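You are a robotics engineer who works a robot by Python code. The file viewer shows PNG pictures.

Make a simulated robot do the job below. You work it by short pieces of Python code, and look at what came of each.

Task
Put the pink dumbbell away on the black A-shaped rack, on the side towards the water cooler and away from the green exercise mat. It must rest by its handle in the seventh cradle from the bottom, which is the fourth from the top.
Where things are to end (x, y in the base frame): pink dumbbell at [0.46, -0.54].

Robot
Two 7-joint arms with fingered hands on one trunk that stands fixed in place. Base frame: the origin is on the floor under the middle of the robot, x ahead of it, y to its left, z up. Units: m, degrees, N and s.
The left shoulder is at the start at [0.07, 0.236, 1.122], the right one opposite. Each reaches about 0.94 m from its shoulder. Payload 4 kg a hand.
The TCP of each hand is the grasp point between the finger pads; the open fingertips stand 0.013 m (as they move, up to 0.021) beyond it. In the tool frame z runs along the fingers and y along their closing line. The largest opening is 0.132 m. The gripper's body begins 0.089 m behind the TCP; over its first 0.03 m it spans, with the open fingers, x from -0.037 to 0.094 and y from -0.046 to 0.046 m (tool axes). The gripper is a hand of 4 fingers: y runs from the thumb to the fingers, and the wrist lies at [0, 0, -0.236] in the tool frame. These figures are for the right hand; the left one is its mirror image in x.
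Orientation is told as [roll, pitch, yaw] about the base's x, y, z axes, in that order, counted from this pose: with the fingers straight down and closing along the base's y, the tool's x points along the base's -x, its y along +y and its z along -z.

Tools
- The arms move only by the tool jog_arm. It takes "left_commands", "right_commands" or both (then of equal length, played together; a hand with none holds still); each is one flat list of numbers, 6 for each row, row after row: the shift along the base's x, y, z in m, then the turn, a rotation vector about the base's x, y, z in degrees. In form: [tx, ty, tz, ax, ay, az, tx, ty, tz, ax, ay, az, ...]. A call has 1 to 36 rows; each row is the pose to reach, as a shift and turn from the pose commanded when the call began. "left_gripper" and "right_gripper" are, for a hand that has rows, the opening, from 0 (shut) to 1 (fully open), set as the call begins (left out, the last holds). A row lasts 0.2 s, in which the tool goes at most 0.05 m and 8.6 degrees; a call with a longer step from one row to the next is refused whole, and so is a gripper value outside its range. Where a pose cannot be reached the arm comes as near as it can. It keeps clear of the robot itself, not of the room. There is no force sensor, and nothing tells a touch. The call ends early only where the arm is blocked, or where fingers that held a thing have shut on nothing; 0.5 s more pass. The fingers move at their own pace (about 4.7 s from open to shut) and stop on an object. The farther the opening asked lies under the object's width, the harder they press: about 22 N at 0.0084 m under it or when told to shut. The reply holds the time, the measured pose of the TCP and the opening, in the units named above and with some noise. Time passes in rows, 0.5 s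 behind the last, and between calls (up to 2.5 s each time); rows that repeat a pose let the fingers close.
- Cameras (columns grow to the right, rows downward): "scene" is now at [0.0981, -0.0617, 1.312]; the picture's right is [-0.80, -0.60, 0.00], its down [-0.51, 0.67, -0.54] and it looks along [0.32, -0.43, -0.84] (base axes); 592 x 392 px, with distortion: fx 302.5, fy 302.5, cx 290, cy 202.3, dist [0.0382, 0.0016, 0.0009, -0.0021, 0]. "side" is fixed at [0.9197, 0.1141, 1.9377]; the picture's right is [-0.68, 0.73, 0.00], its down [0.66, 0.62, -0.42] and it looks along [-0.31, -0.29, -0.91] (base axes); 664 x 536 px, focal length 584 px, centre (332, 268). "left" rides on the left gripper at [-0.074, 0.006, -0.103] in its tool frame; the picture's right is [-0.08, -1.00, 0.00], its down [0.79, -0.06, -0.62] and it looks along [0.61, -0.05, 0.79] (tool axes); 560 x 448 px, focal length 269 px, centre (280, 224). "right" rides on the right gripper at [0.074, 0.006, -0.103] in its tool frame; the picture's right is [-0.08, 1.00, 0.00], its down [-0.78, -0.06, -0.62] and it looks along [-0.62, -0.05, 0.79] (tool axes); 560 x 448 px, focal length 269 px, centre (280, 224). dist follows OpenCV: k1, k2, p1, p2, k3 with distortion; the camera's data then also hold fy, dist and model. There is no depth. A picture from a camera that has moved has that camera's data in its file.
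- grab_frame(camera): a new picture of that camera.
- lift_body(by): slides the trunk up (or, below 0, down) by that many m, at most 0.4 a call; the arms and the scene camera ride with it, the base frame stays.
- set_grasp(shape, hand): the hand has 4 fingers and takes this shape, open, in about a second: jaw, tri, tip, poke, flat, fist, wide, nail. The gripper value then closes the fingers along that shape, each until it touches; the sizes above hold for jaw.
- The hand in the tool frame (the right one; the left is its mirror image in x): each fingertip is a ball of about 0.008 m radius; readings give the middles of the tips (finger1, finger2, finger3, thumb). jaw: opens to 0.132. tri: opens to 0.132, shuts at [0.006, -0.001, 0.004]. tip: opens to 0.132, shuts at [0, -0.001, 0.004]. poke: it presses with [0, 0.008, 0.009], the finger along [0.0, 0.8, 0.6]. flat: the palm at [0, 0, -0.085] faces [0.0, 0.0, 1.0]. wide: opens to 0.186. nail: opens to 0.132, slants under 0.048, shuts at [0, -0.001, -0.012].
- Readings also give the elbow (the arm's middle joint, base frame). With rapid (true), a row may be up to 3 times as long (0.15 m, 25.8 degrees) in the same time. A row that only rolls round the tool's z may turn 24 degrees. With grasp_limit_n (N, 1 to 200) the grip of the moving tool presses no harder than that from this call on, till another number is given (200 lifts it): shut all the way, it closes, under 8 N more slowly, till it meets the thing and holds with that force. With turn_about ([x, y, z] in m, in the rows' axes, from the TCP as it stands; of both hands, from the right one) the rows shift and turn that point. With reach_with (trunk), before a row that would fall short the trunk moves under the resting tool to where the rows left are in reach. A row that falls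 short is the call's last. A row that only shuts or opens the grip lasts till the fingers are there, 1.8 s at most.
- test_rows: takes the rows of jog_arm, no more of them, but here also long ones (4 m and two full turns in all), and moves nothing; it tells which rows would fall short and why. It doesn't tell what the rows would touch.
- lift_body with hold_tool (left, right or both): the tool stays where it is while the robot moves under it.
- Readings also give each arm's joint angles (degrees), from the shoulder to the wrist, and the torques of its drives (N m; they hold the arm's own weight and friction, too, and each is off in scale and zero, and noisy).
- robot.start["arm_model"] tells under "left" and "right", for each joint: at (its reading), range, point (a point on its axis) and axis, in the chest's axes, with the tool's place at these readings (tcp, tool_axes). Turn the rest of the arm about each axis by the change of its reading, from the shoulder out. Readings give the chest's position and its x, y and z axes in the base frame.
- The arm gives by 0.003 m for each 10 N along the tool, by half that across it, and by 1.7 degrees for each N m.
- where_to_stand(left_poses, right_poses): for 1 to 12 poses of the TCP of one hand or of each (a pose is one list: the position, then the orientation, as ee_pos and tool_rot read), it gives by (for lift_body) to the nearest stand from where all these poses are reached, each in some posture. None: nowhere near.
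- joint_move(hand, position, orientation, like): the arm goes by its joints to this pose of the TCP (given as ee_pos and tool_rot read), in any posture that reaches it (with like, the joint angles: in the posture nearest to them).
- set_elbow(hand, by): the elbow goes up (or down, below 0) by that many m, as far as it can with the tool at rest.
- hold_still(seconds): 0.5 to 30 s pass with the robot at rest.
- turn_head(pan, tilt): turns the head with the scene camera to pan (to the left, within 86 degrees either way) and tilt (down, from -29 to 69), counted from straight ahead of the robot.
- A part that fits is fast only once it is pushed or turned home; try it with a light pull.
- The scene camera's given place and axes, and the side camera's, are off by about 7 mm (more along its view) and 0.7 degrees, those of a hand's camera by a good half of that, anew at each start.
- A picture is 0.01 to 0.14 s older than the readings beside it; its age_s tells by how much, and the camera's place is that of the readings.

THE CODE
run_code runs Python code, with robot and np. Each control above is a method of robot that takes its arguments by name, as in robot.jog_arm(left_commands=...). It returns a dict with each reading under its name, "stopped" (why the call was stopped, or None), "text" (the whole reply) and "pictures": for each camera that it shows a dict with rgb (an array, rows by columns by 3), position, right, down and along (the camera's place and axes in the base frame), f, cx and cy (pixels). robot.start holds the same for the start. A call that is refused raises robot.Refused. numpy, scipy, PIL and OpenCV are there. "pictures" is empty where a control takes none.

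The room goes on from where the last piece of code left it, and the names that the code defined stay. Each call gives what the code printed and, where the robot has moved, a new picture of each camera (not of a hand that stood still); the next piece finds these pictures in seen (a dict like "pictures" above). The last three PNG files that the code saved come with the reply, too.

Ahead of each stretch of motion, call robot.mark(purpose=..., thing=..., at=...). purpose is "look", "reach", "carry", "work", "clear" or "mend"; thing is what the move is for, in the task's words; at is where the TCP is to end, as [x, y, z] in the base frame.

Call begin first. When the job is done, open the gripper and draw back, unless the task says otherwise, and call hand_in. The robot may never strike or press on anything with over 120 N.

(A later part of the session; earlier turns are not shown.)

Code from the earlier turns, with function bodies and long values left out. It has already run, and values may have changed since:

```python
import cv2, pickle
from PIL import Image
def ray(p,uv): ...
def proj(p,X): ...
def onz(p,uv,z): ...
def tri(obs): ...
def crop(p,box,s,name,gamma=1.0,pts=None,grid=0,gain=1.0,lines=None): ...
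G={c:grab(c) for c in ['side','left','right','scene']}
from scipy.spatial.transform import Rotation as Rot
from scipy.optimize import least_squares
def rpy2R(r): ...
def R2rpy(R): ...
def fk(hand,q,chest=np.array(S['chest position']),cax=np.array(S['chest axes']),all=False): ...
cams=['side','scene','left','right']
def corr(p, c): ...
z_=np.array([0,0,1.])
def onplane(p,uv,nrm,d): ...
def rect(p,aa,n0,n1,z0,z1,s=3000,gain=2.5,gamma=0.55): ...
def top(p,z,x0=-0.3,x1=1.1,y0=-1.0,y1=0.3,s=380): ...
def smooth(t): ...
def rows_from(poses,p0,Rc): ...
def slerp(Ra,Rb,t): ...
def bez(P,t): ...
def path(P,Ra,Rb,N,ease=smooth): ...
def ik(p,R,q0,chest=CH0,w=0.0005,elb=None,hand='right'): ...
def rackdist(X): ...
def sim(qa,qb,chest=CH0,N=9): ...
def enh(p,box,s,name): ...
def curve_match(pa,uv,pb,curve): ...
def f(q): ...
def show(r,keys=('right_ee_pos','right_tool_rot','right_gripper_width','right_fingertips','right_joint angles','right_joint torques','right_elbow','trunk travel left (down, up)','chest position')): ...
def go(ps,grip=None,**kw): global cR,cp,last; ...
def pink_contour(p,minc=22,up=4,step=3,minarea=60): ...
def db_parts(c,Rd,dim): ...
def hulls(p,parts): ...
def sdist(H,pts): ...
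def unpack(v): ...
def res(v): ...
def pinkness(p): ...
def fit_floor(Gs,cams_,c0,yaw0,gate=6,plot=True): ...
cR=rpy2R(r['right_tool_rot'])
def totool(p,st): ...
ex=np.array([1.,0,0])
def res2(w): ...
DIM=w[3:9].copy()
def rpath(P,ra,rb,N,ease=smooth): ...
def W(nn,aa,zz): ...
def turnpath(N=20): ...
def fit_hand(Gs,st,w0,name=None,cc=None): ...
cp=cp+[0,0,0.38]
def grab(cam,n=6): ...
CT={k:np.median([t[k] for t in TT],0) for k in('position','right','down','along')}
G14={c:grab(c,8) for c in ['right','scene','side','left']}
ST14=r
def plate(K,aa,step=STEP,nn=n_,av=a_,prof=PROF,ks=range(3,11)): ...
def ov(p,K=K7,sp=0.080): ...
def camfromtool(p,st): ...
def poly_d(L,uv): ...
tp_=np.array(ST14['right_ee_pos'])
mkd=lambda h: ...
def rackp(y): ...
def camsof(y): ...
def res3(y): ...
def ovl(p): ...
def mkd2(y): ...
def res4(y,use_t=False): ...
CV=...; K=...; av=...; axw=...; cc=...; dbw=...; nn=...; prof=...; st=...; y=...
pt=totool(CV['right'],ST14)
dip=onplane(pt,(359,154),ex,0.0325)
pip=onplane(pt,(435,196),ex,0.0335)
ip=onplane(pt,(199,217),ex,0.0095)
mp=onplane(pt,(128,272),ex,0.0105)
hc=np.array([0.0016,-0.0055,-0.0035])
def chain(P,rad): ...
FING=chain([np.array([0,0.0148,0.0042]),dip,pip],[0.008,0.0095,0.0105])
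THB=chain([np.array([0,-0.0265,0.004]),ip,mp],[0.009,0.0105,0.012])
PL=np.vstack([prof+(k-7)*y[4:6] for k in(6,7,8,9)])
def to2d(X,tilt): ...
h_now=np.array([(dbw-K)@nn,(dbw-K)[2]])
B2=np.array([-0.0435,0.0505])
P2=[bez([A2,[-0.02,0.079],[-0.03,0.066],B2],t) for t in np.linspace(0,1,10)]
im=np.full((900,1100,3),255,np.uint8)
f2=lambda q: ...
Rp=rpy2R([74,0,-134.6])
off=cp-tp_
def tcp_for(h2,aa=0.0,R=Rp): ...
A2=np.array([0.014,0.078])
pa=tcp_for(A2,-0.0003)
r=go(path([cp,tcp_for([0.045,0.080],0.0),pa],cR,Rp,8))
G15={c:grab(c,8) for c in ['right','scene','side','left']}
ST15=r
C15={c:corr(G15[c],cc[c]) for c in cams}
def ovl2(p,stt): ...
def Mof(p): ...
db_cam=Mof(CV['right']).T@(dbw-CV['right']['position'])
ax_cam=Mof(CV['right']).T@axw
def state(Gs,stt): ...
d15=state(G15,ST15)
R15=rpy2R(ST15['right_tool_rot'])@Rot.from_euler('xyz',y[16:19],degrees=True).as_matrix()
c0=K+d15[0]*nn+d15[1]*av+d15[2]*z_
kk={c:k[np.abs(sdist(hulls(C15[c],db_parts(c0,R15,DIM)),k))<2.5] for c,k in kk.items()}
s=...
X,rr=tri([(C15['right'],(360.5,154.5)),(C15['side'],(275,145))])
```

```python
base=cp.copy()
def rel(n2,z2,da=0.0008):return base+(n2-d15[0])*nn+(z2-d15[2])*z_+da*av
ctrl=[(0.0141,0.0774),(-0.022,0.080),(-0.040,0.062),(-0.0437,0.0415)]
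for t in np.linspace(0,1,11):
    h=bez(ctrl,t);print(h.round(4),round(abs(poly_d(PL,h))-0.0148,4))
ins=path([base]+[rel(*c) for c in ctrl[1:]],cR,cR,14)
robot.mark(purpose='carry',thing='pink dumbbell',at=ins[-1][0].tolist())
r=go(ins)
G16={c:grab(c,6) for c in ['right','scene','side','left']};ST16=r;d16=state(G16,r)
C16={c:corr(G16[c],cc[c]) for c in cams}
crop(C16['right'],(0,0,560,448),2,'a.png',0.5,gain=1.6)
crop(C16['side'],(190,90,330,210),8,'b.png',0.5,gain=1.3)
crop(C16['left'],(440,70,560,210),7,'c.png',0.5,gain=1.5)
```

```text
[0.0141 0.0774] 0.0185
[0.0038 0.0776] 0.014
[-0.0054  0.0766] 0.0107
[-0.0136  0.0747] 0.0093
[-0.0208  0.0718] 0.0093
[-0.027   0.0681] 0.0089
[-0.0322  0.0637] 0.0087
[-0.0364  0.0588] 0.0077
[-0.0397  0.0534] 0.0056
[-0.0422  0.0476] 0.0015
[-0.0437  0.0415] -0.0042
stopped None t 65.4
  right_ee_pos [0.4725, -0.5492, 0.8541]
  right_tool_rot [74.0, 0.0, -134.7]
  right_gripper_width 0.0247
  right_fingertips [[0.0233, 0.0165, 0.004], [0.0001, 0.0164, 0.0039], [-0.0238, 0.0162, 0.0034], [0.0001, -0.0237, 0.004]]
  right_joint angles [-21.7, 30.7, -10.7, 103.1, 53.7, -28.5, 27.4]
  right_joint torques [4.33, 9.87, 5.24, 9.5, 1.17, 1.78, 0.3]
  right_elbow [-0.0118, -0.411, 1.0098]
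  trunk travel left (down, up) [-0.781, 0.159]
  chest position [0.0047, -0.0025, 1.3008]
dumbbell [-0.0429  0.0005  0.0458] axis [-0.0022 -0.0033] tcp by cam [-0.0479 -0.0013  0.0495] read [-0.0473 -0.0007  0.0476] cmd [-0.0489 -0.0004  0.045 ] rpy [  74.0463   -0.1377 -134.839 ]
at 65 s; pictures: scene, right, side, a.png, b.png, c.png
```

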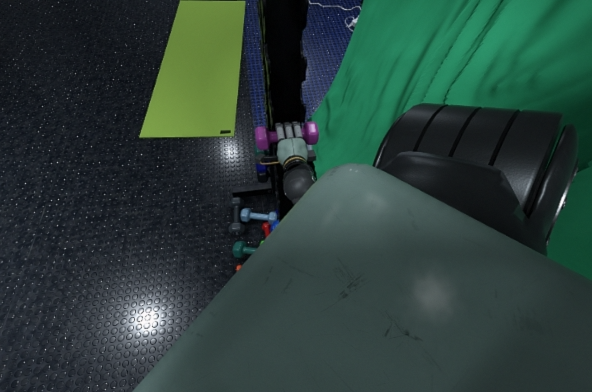

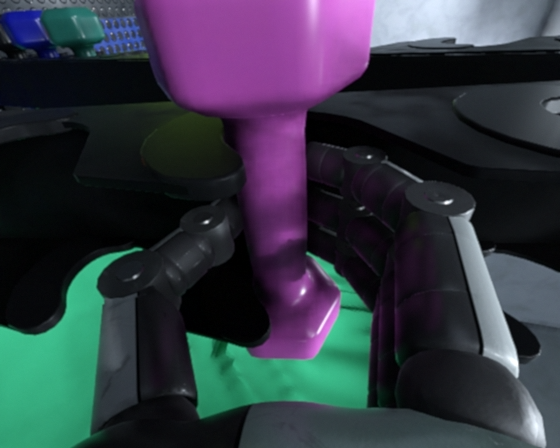

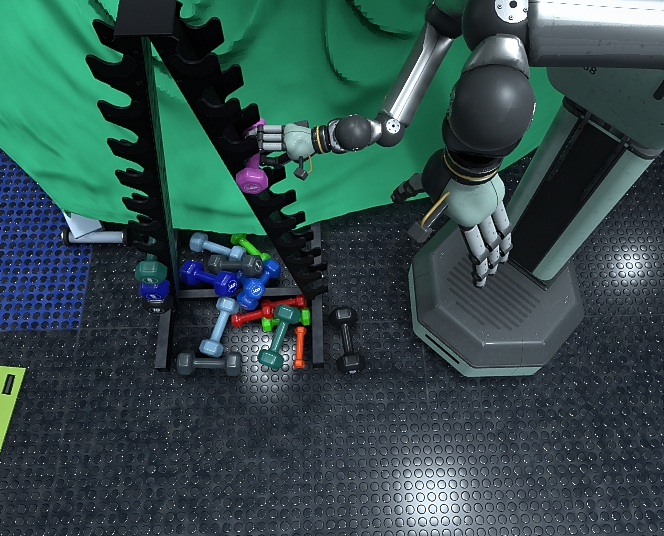

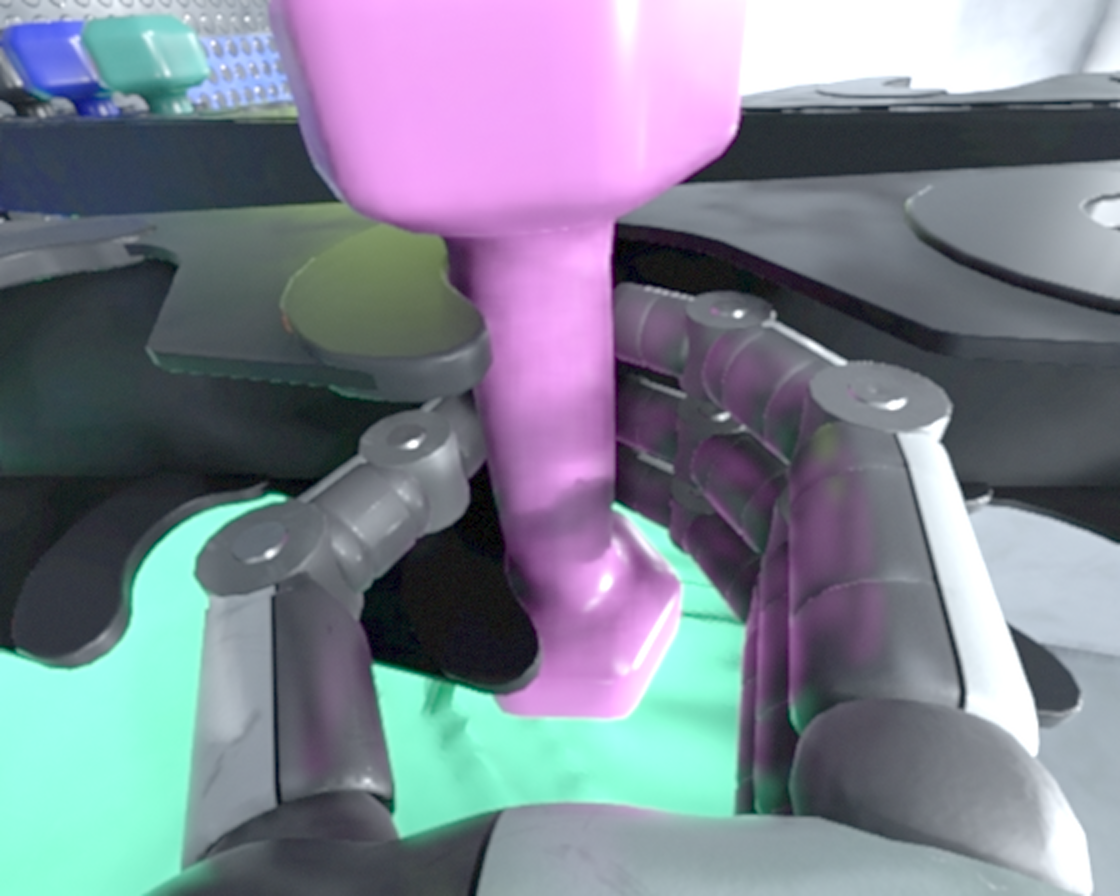

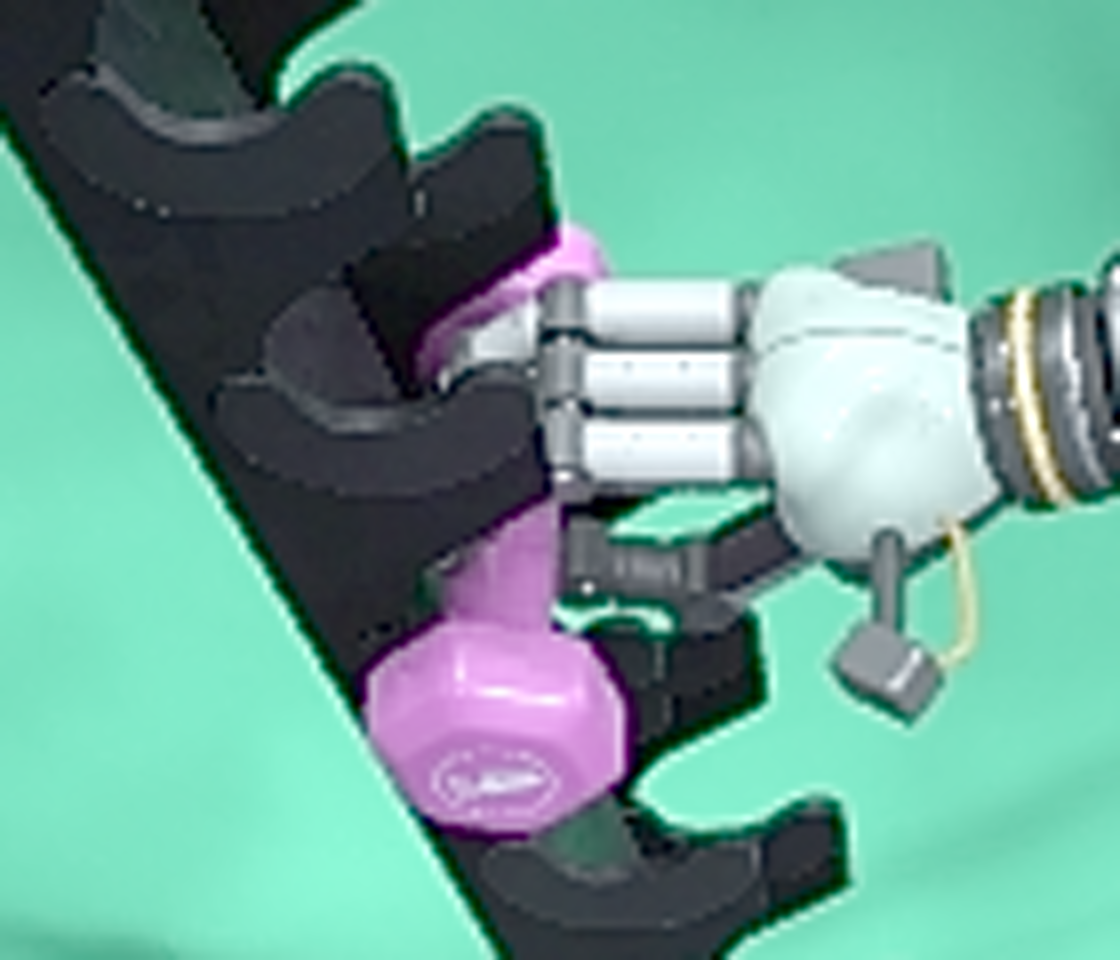

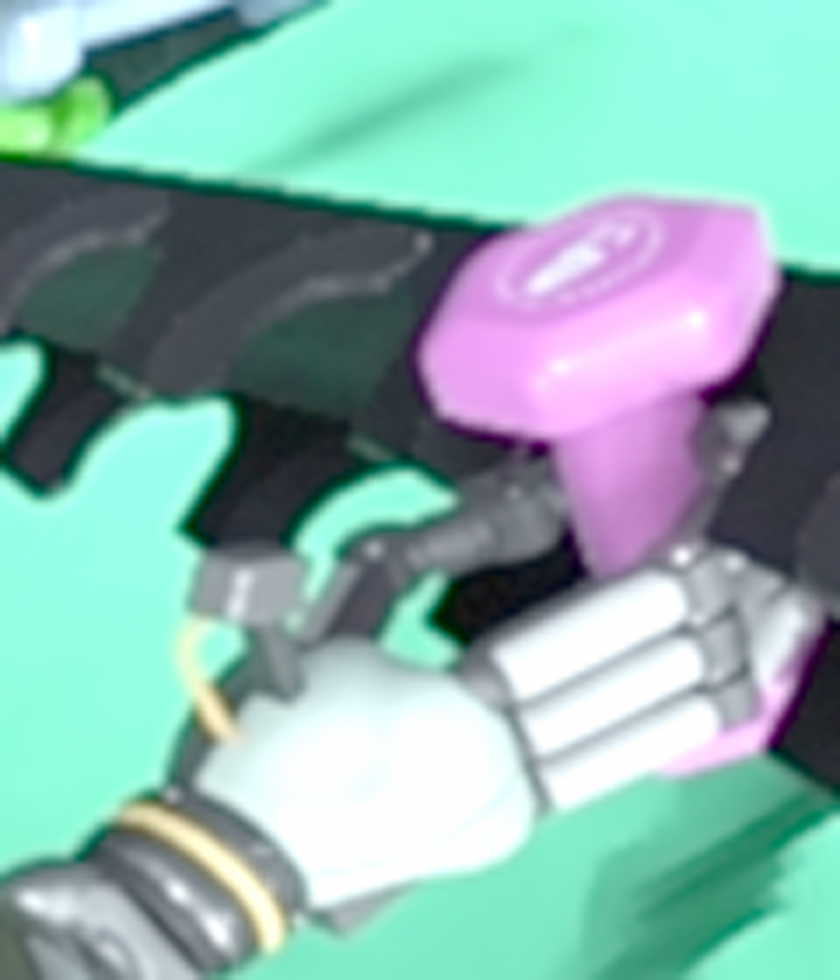

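```python
pe=cp+0.17*nn+0.03*z_
robot.mark(purpose='clear',thing='pink dumbbell',at=pe.tolist())
r=go([(cp.copy(),cR)],grip=0.36)
tips=np.array(r['right_fingertips'])
if r['right_gripper_width']>0.040:
    out=path([cp,pe],cR,cR,10);print(robot.test_rows(right_commands=rows_from(out,cp,cR))['text'])
    r=go(out)
G17={c:grab(c,5) for c in ['right','scene','side','left']};ST17=r
crop(G17['side'],(60,0,400,400),3,'a.png',0.55)
crop(np.clip(np.abs(G17['side']['rgb']-G['side']['rgb'])*3,0,255),(0,0,664,536),1.6,'b.png')
```

```text
stopped None t 67.4
  right_ee_pos [0.4736, -0.5492, 0.8521]
  right_tool_rot [73.9, -0.1, -134.7]
  right_gripper_width 0.0483
  right_fingertips [[0.0225, 0.0325, 0.0058], [-0.0002, 0.0321, 0.0056], [-0.0227, 0.032, 0.005], [-0.0004, -0.0341, 0.0034]]
  right_joint angles [-21.5, 30.6, -10.8, 102.5, 53.4, -28.3, 27.7]
  right_joint torques [3.52, 9.35, 5.03, 6.98, 0.96, 0.93, 0.23]
  right_elbow [-0.0121, -0.4056, 1.0085]
  trunk travel left (down, up) [-0.781, 0.159]
  chest position [0.0032, -0.002, 1.3014]
every row is in reach
right fingertips at the last pose, as now bent (base frame): [[0.378, -0.423, 0.912], [0.362, -0.439, 0.912], [0.345, -0.456, 0.912], [0.348, -0.426, 0.849]]
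stopped None t 69.8
  right_ee_pos [0.3507, -0.43, 0.8834]
  right_tool_rot [73.8, -0.2, -134.7]
  right_gripper_width 0.0483
  right_fingertips [[0.0225, 0.0325, 0.0058], [-0.0002, 0.0321, 0.0056], [-0.0227, 0.032, 0.005], [-0.0004, -0.0341, 0.0034]]
  right_joint angles [-38.7, 18.4, -19.1, 123.9, 68.5, -14.7, 8.5]
  right_joint torques [-2.1, 3.52, 1.62, 7.32, 0.53, 1.13, 0.25]
  right_elbow [-0.114, -0.335, 1.0238]
  trunk travel left (down, up) [-0.781, 0.159]
  chest position [0.0038, -0.0011, 1.3009]
at 70 s; pictures: scene, right, side, a.png, b.png
```

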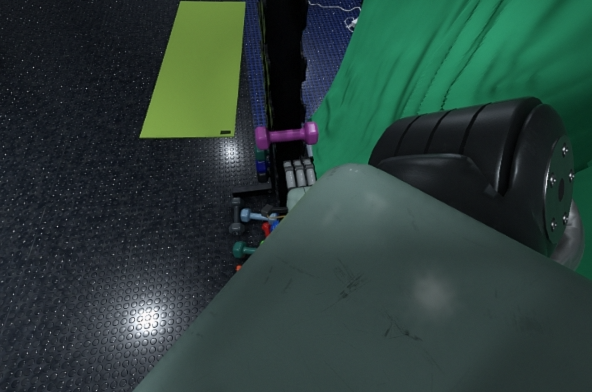

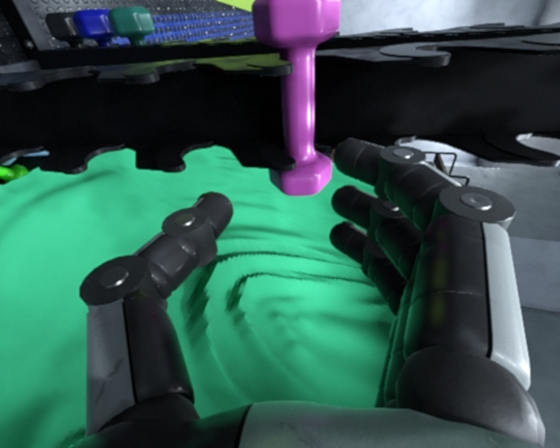

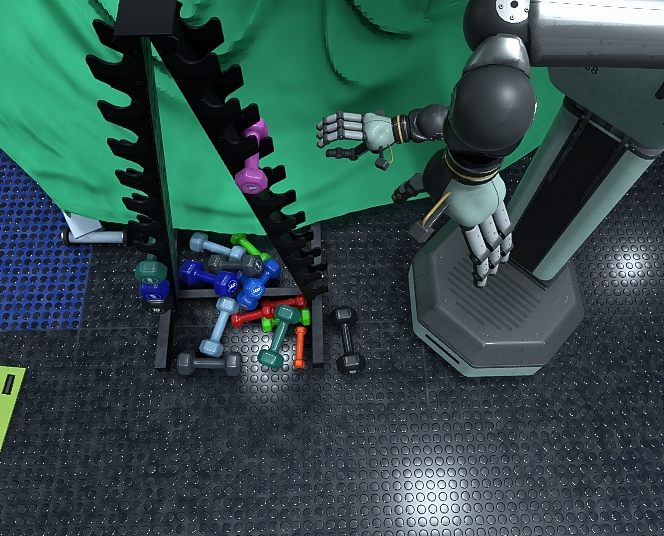

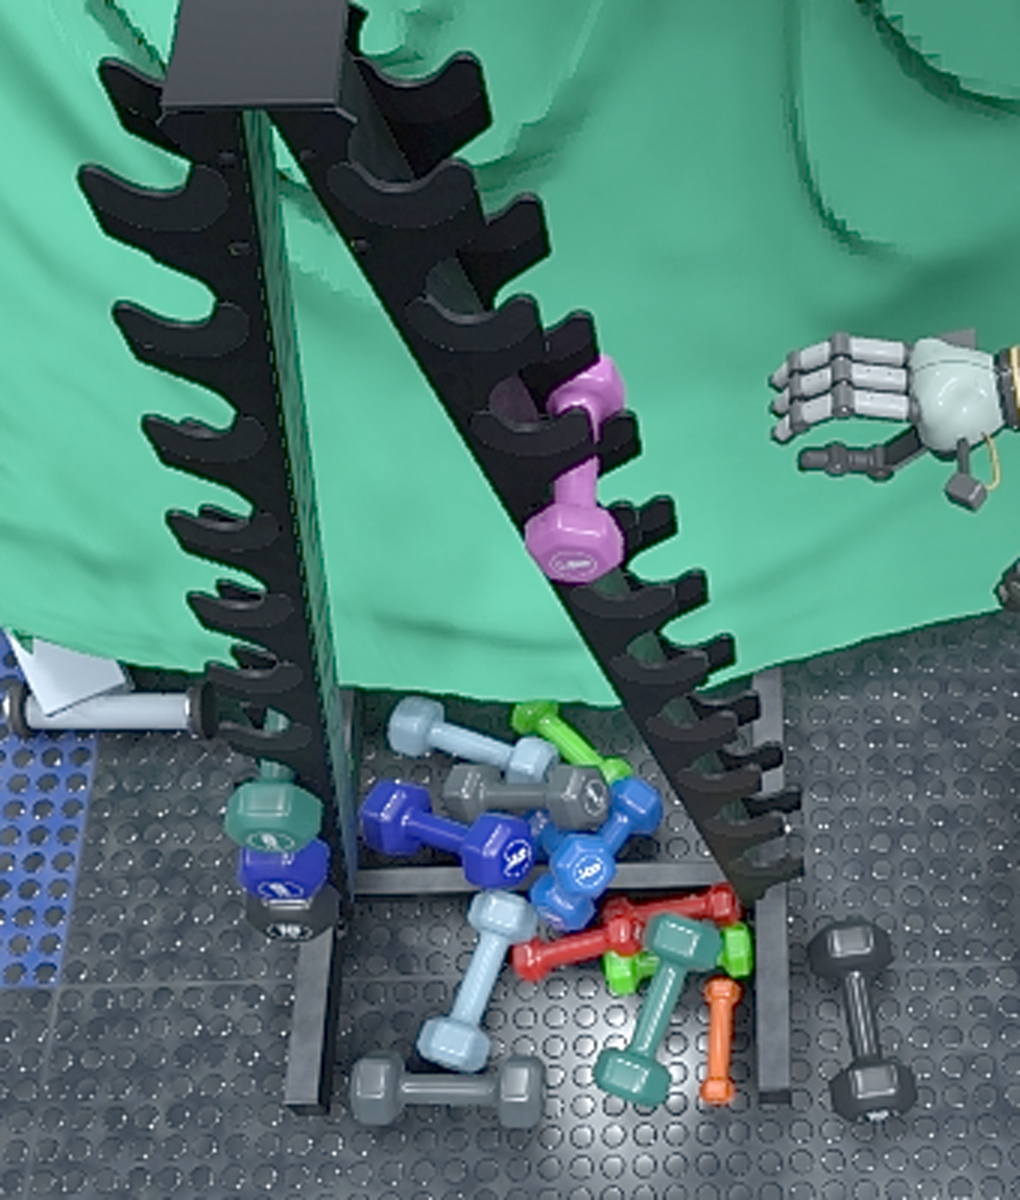

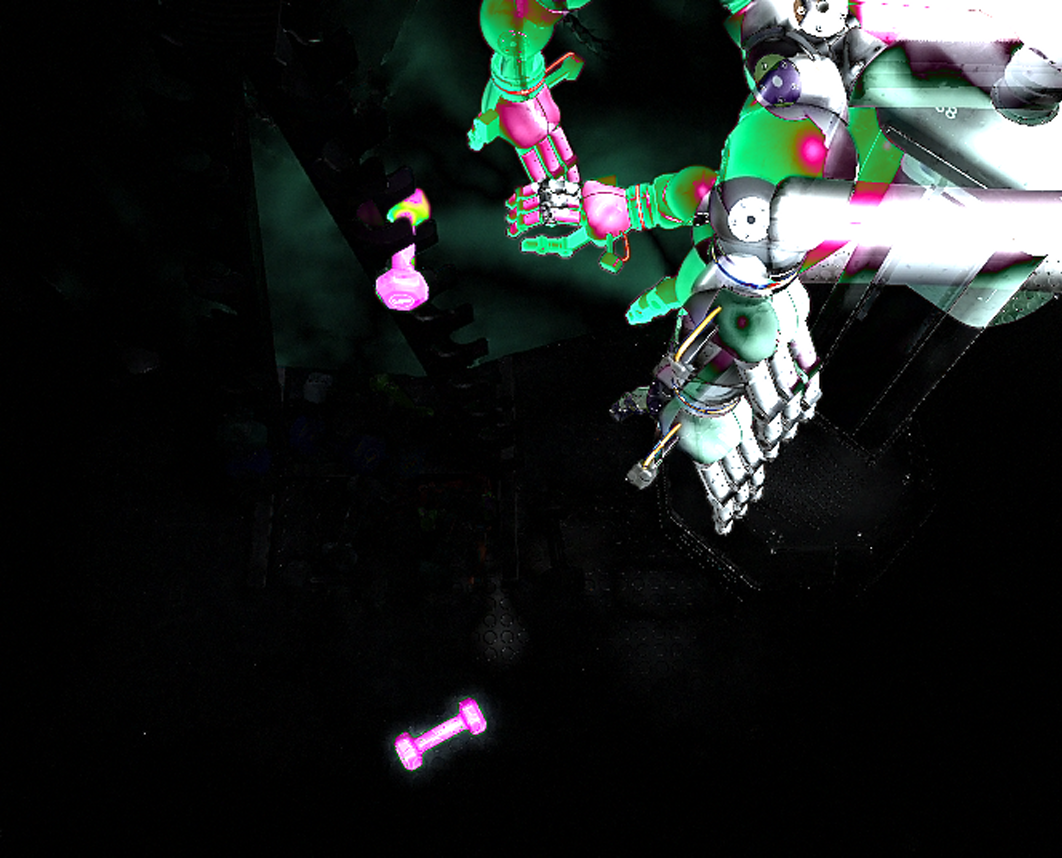

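```python
G18={c:grab(c,5) for c in ['right','scene','side','left']}
for Gs in (G17,G18):
    Cs={c:corr(Gs[c],cc[c]) for c in cams};c0=K-0.045*nn+0.046*z_
    mk=lambda e:db_parts(c0+e[:3],R15@Rot.from_euler('xyz',e[3:6],degrees=True).as_matrix(),DIM)
    kk={c:pink_contour(Cs[c],step=2,minarea=25) for c in cams};kk={c:k[np.abs(sdist(hulls(Cs[c],mk(np.zeros(6))),k))<3] for c,k in kk.items()}
    s=least_squares(lambda e:np.concatenate([sdist(hulls(Cs[c],mk(e)),k)+0.7 for c,k in kk.items()]),np.zeros(6),loss='cauchy',x_scale=[.003]*3+[2]*3)
    print(c0+s.x[:3],s.x[3:],'side offset',s.x[:3]@av)
print('change in hand picture',np.abs(G18['right']['rgb']-G17['right']['rgb'])[:200,245:345].mean())
```

```text
[ 0.4716 -0.5448  0.8553] [5.6964 1.1239 0.1229] side offset 0.0018967120062753208
[ 0.4716 -0.5448  0.8552] [5.6793 1.1375 0.15  ] side offset 0.0018515689991307443
change in hand picture 1.1342
at 70 s; pictures: none, as the robot has not moved
```

Request:
hand_in()

```text
Handed in.
```

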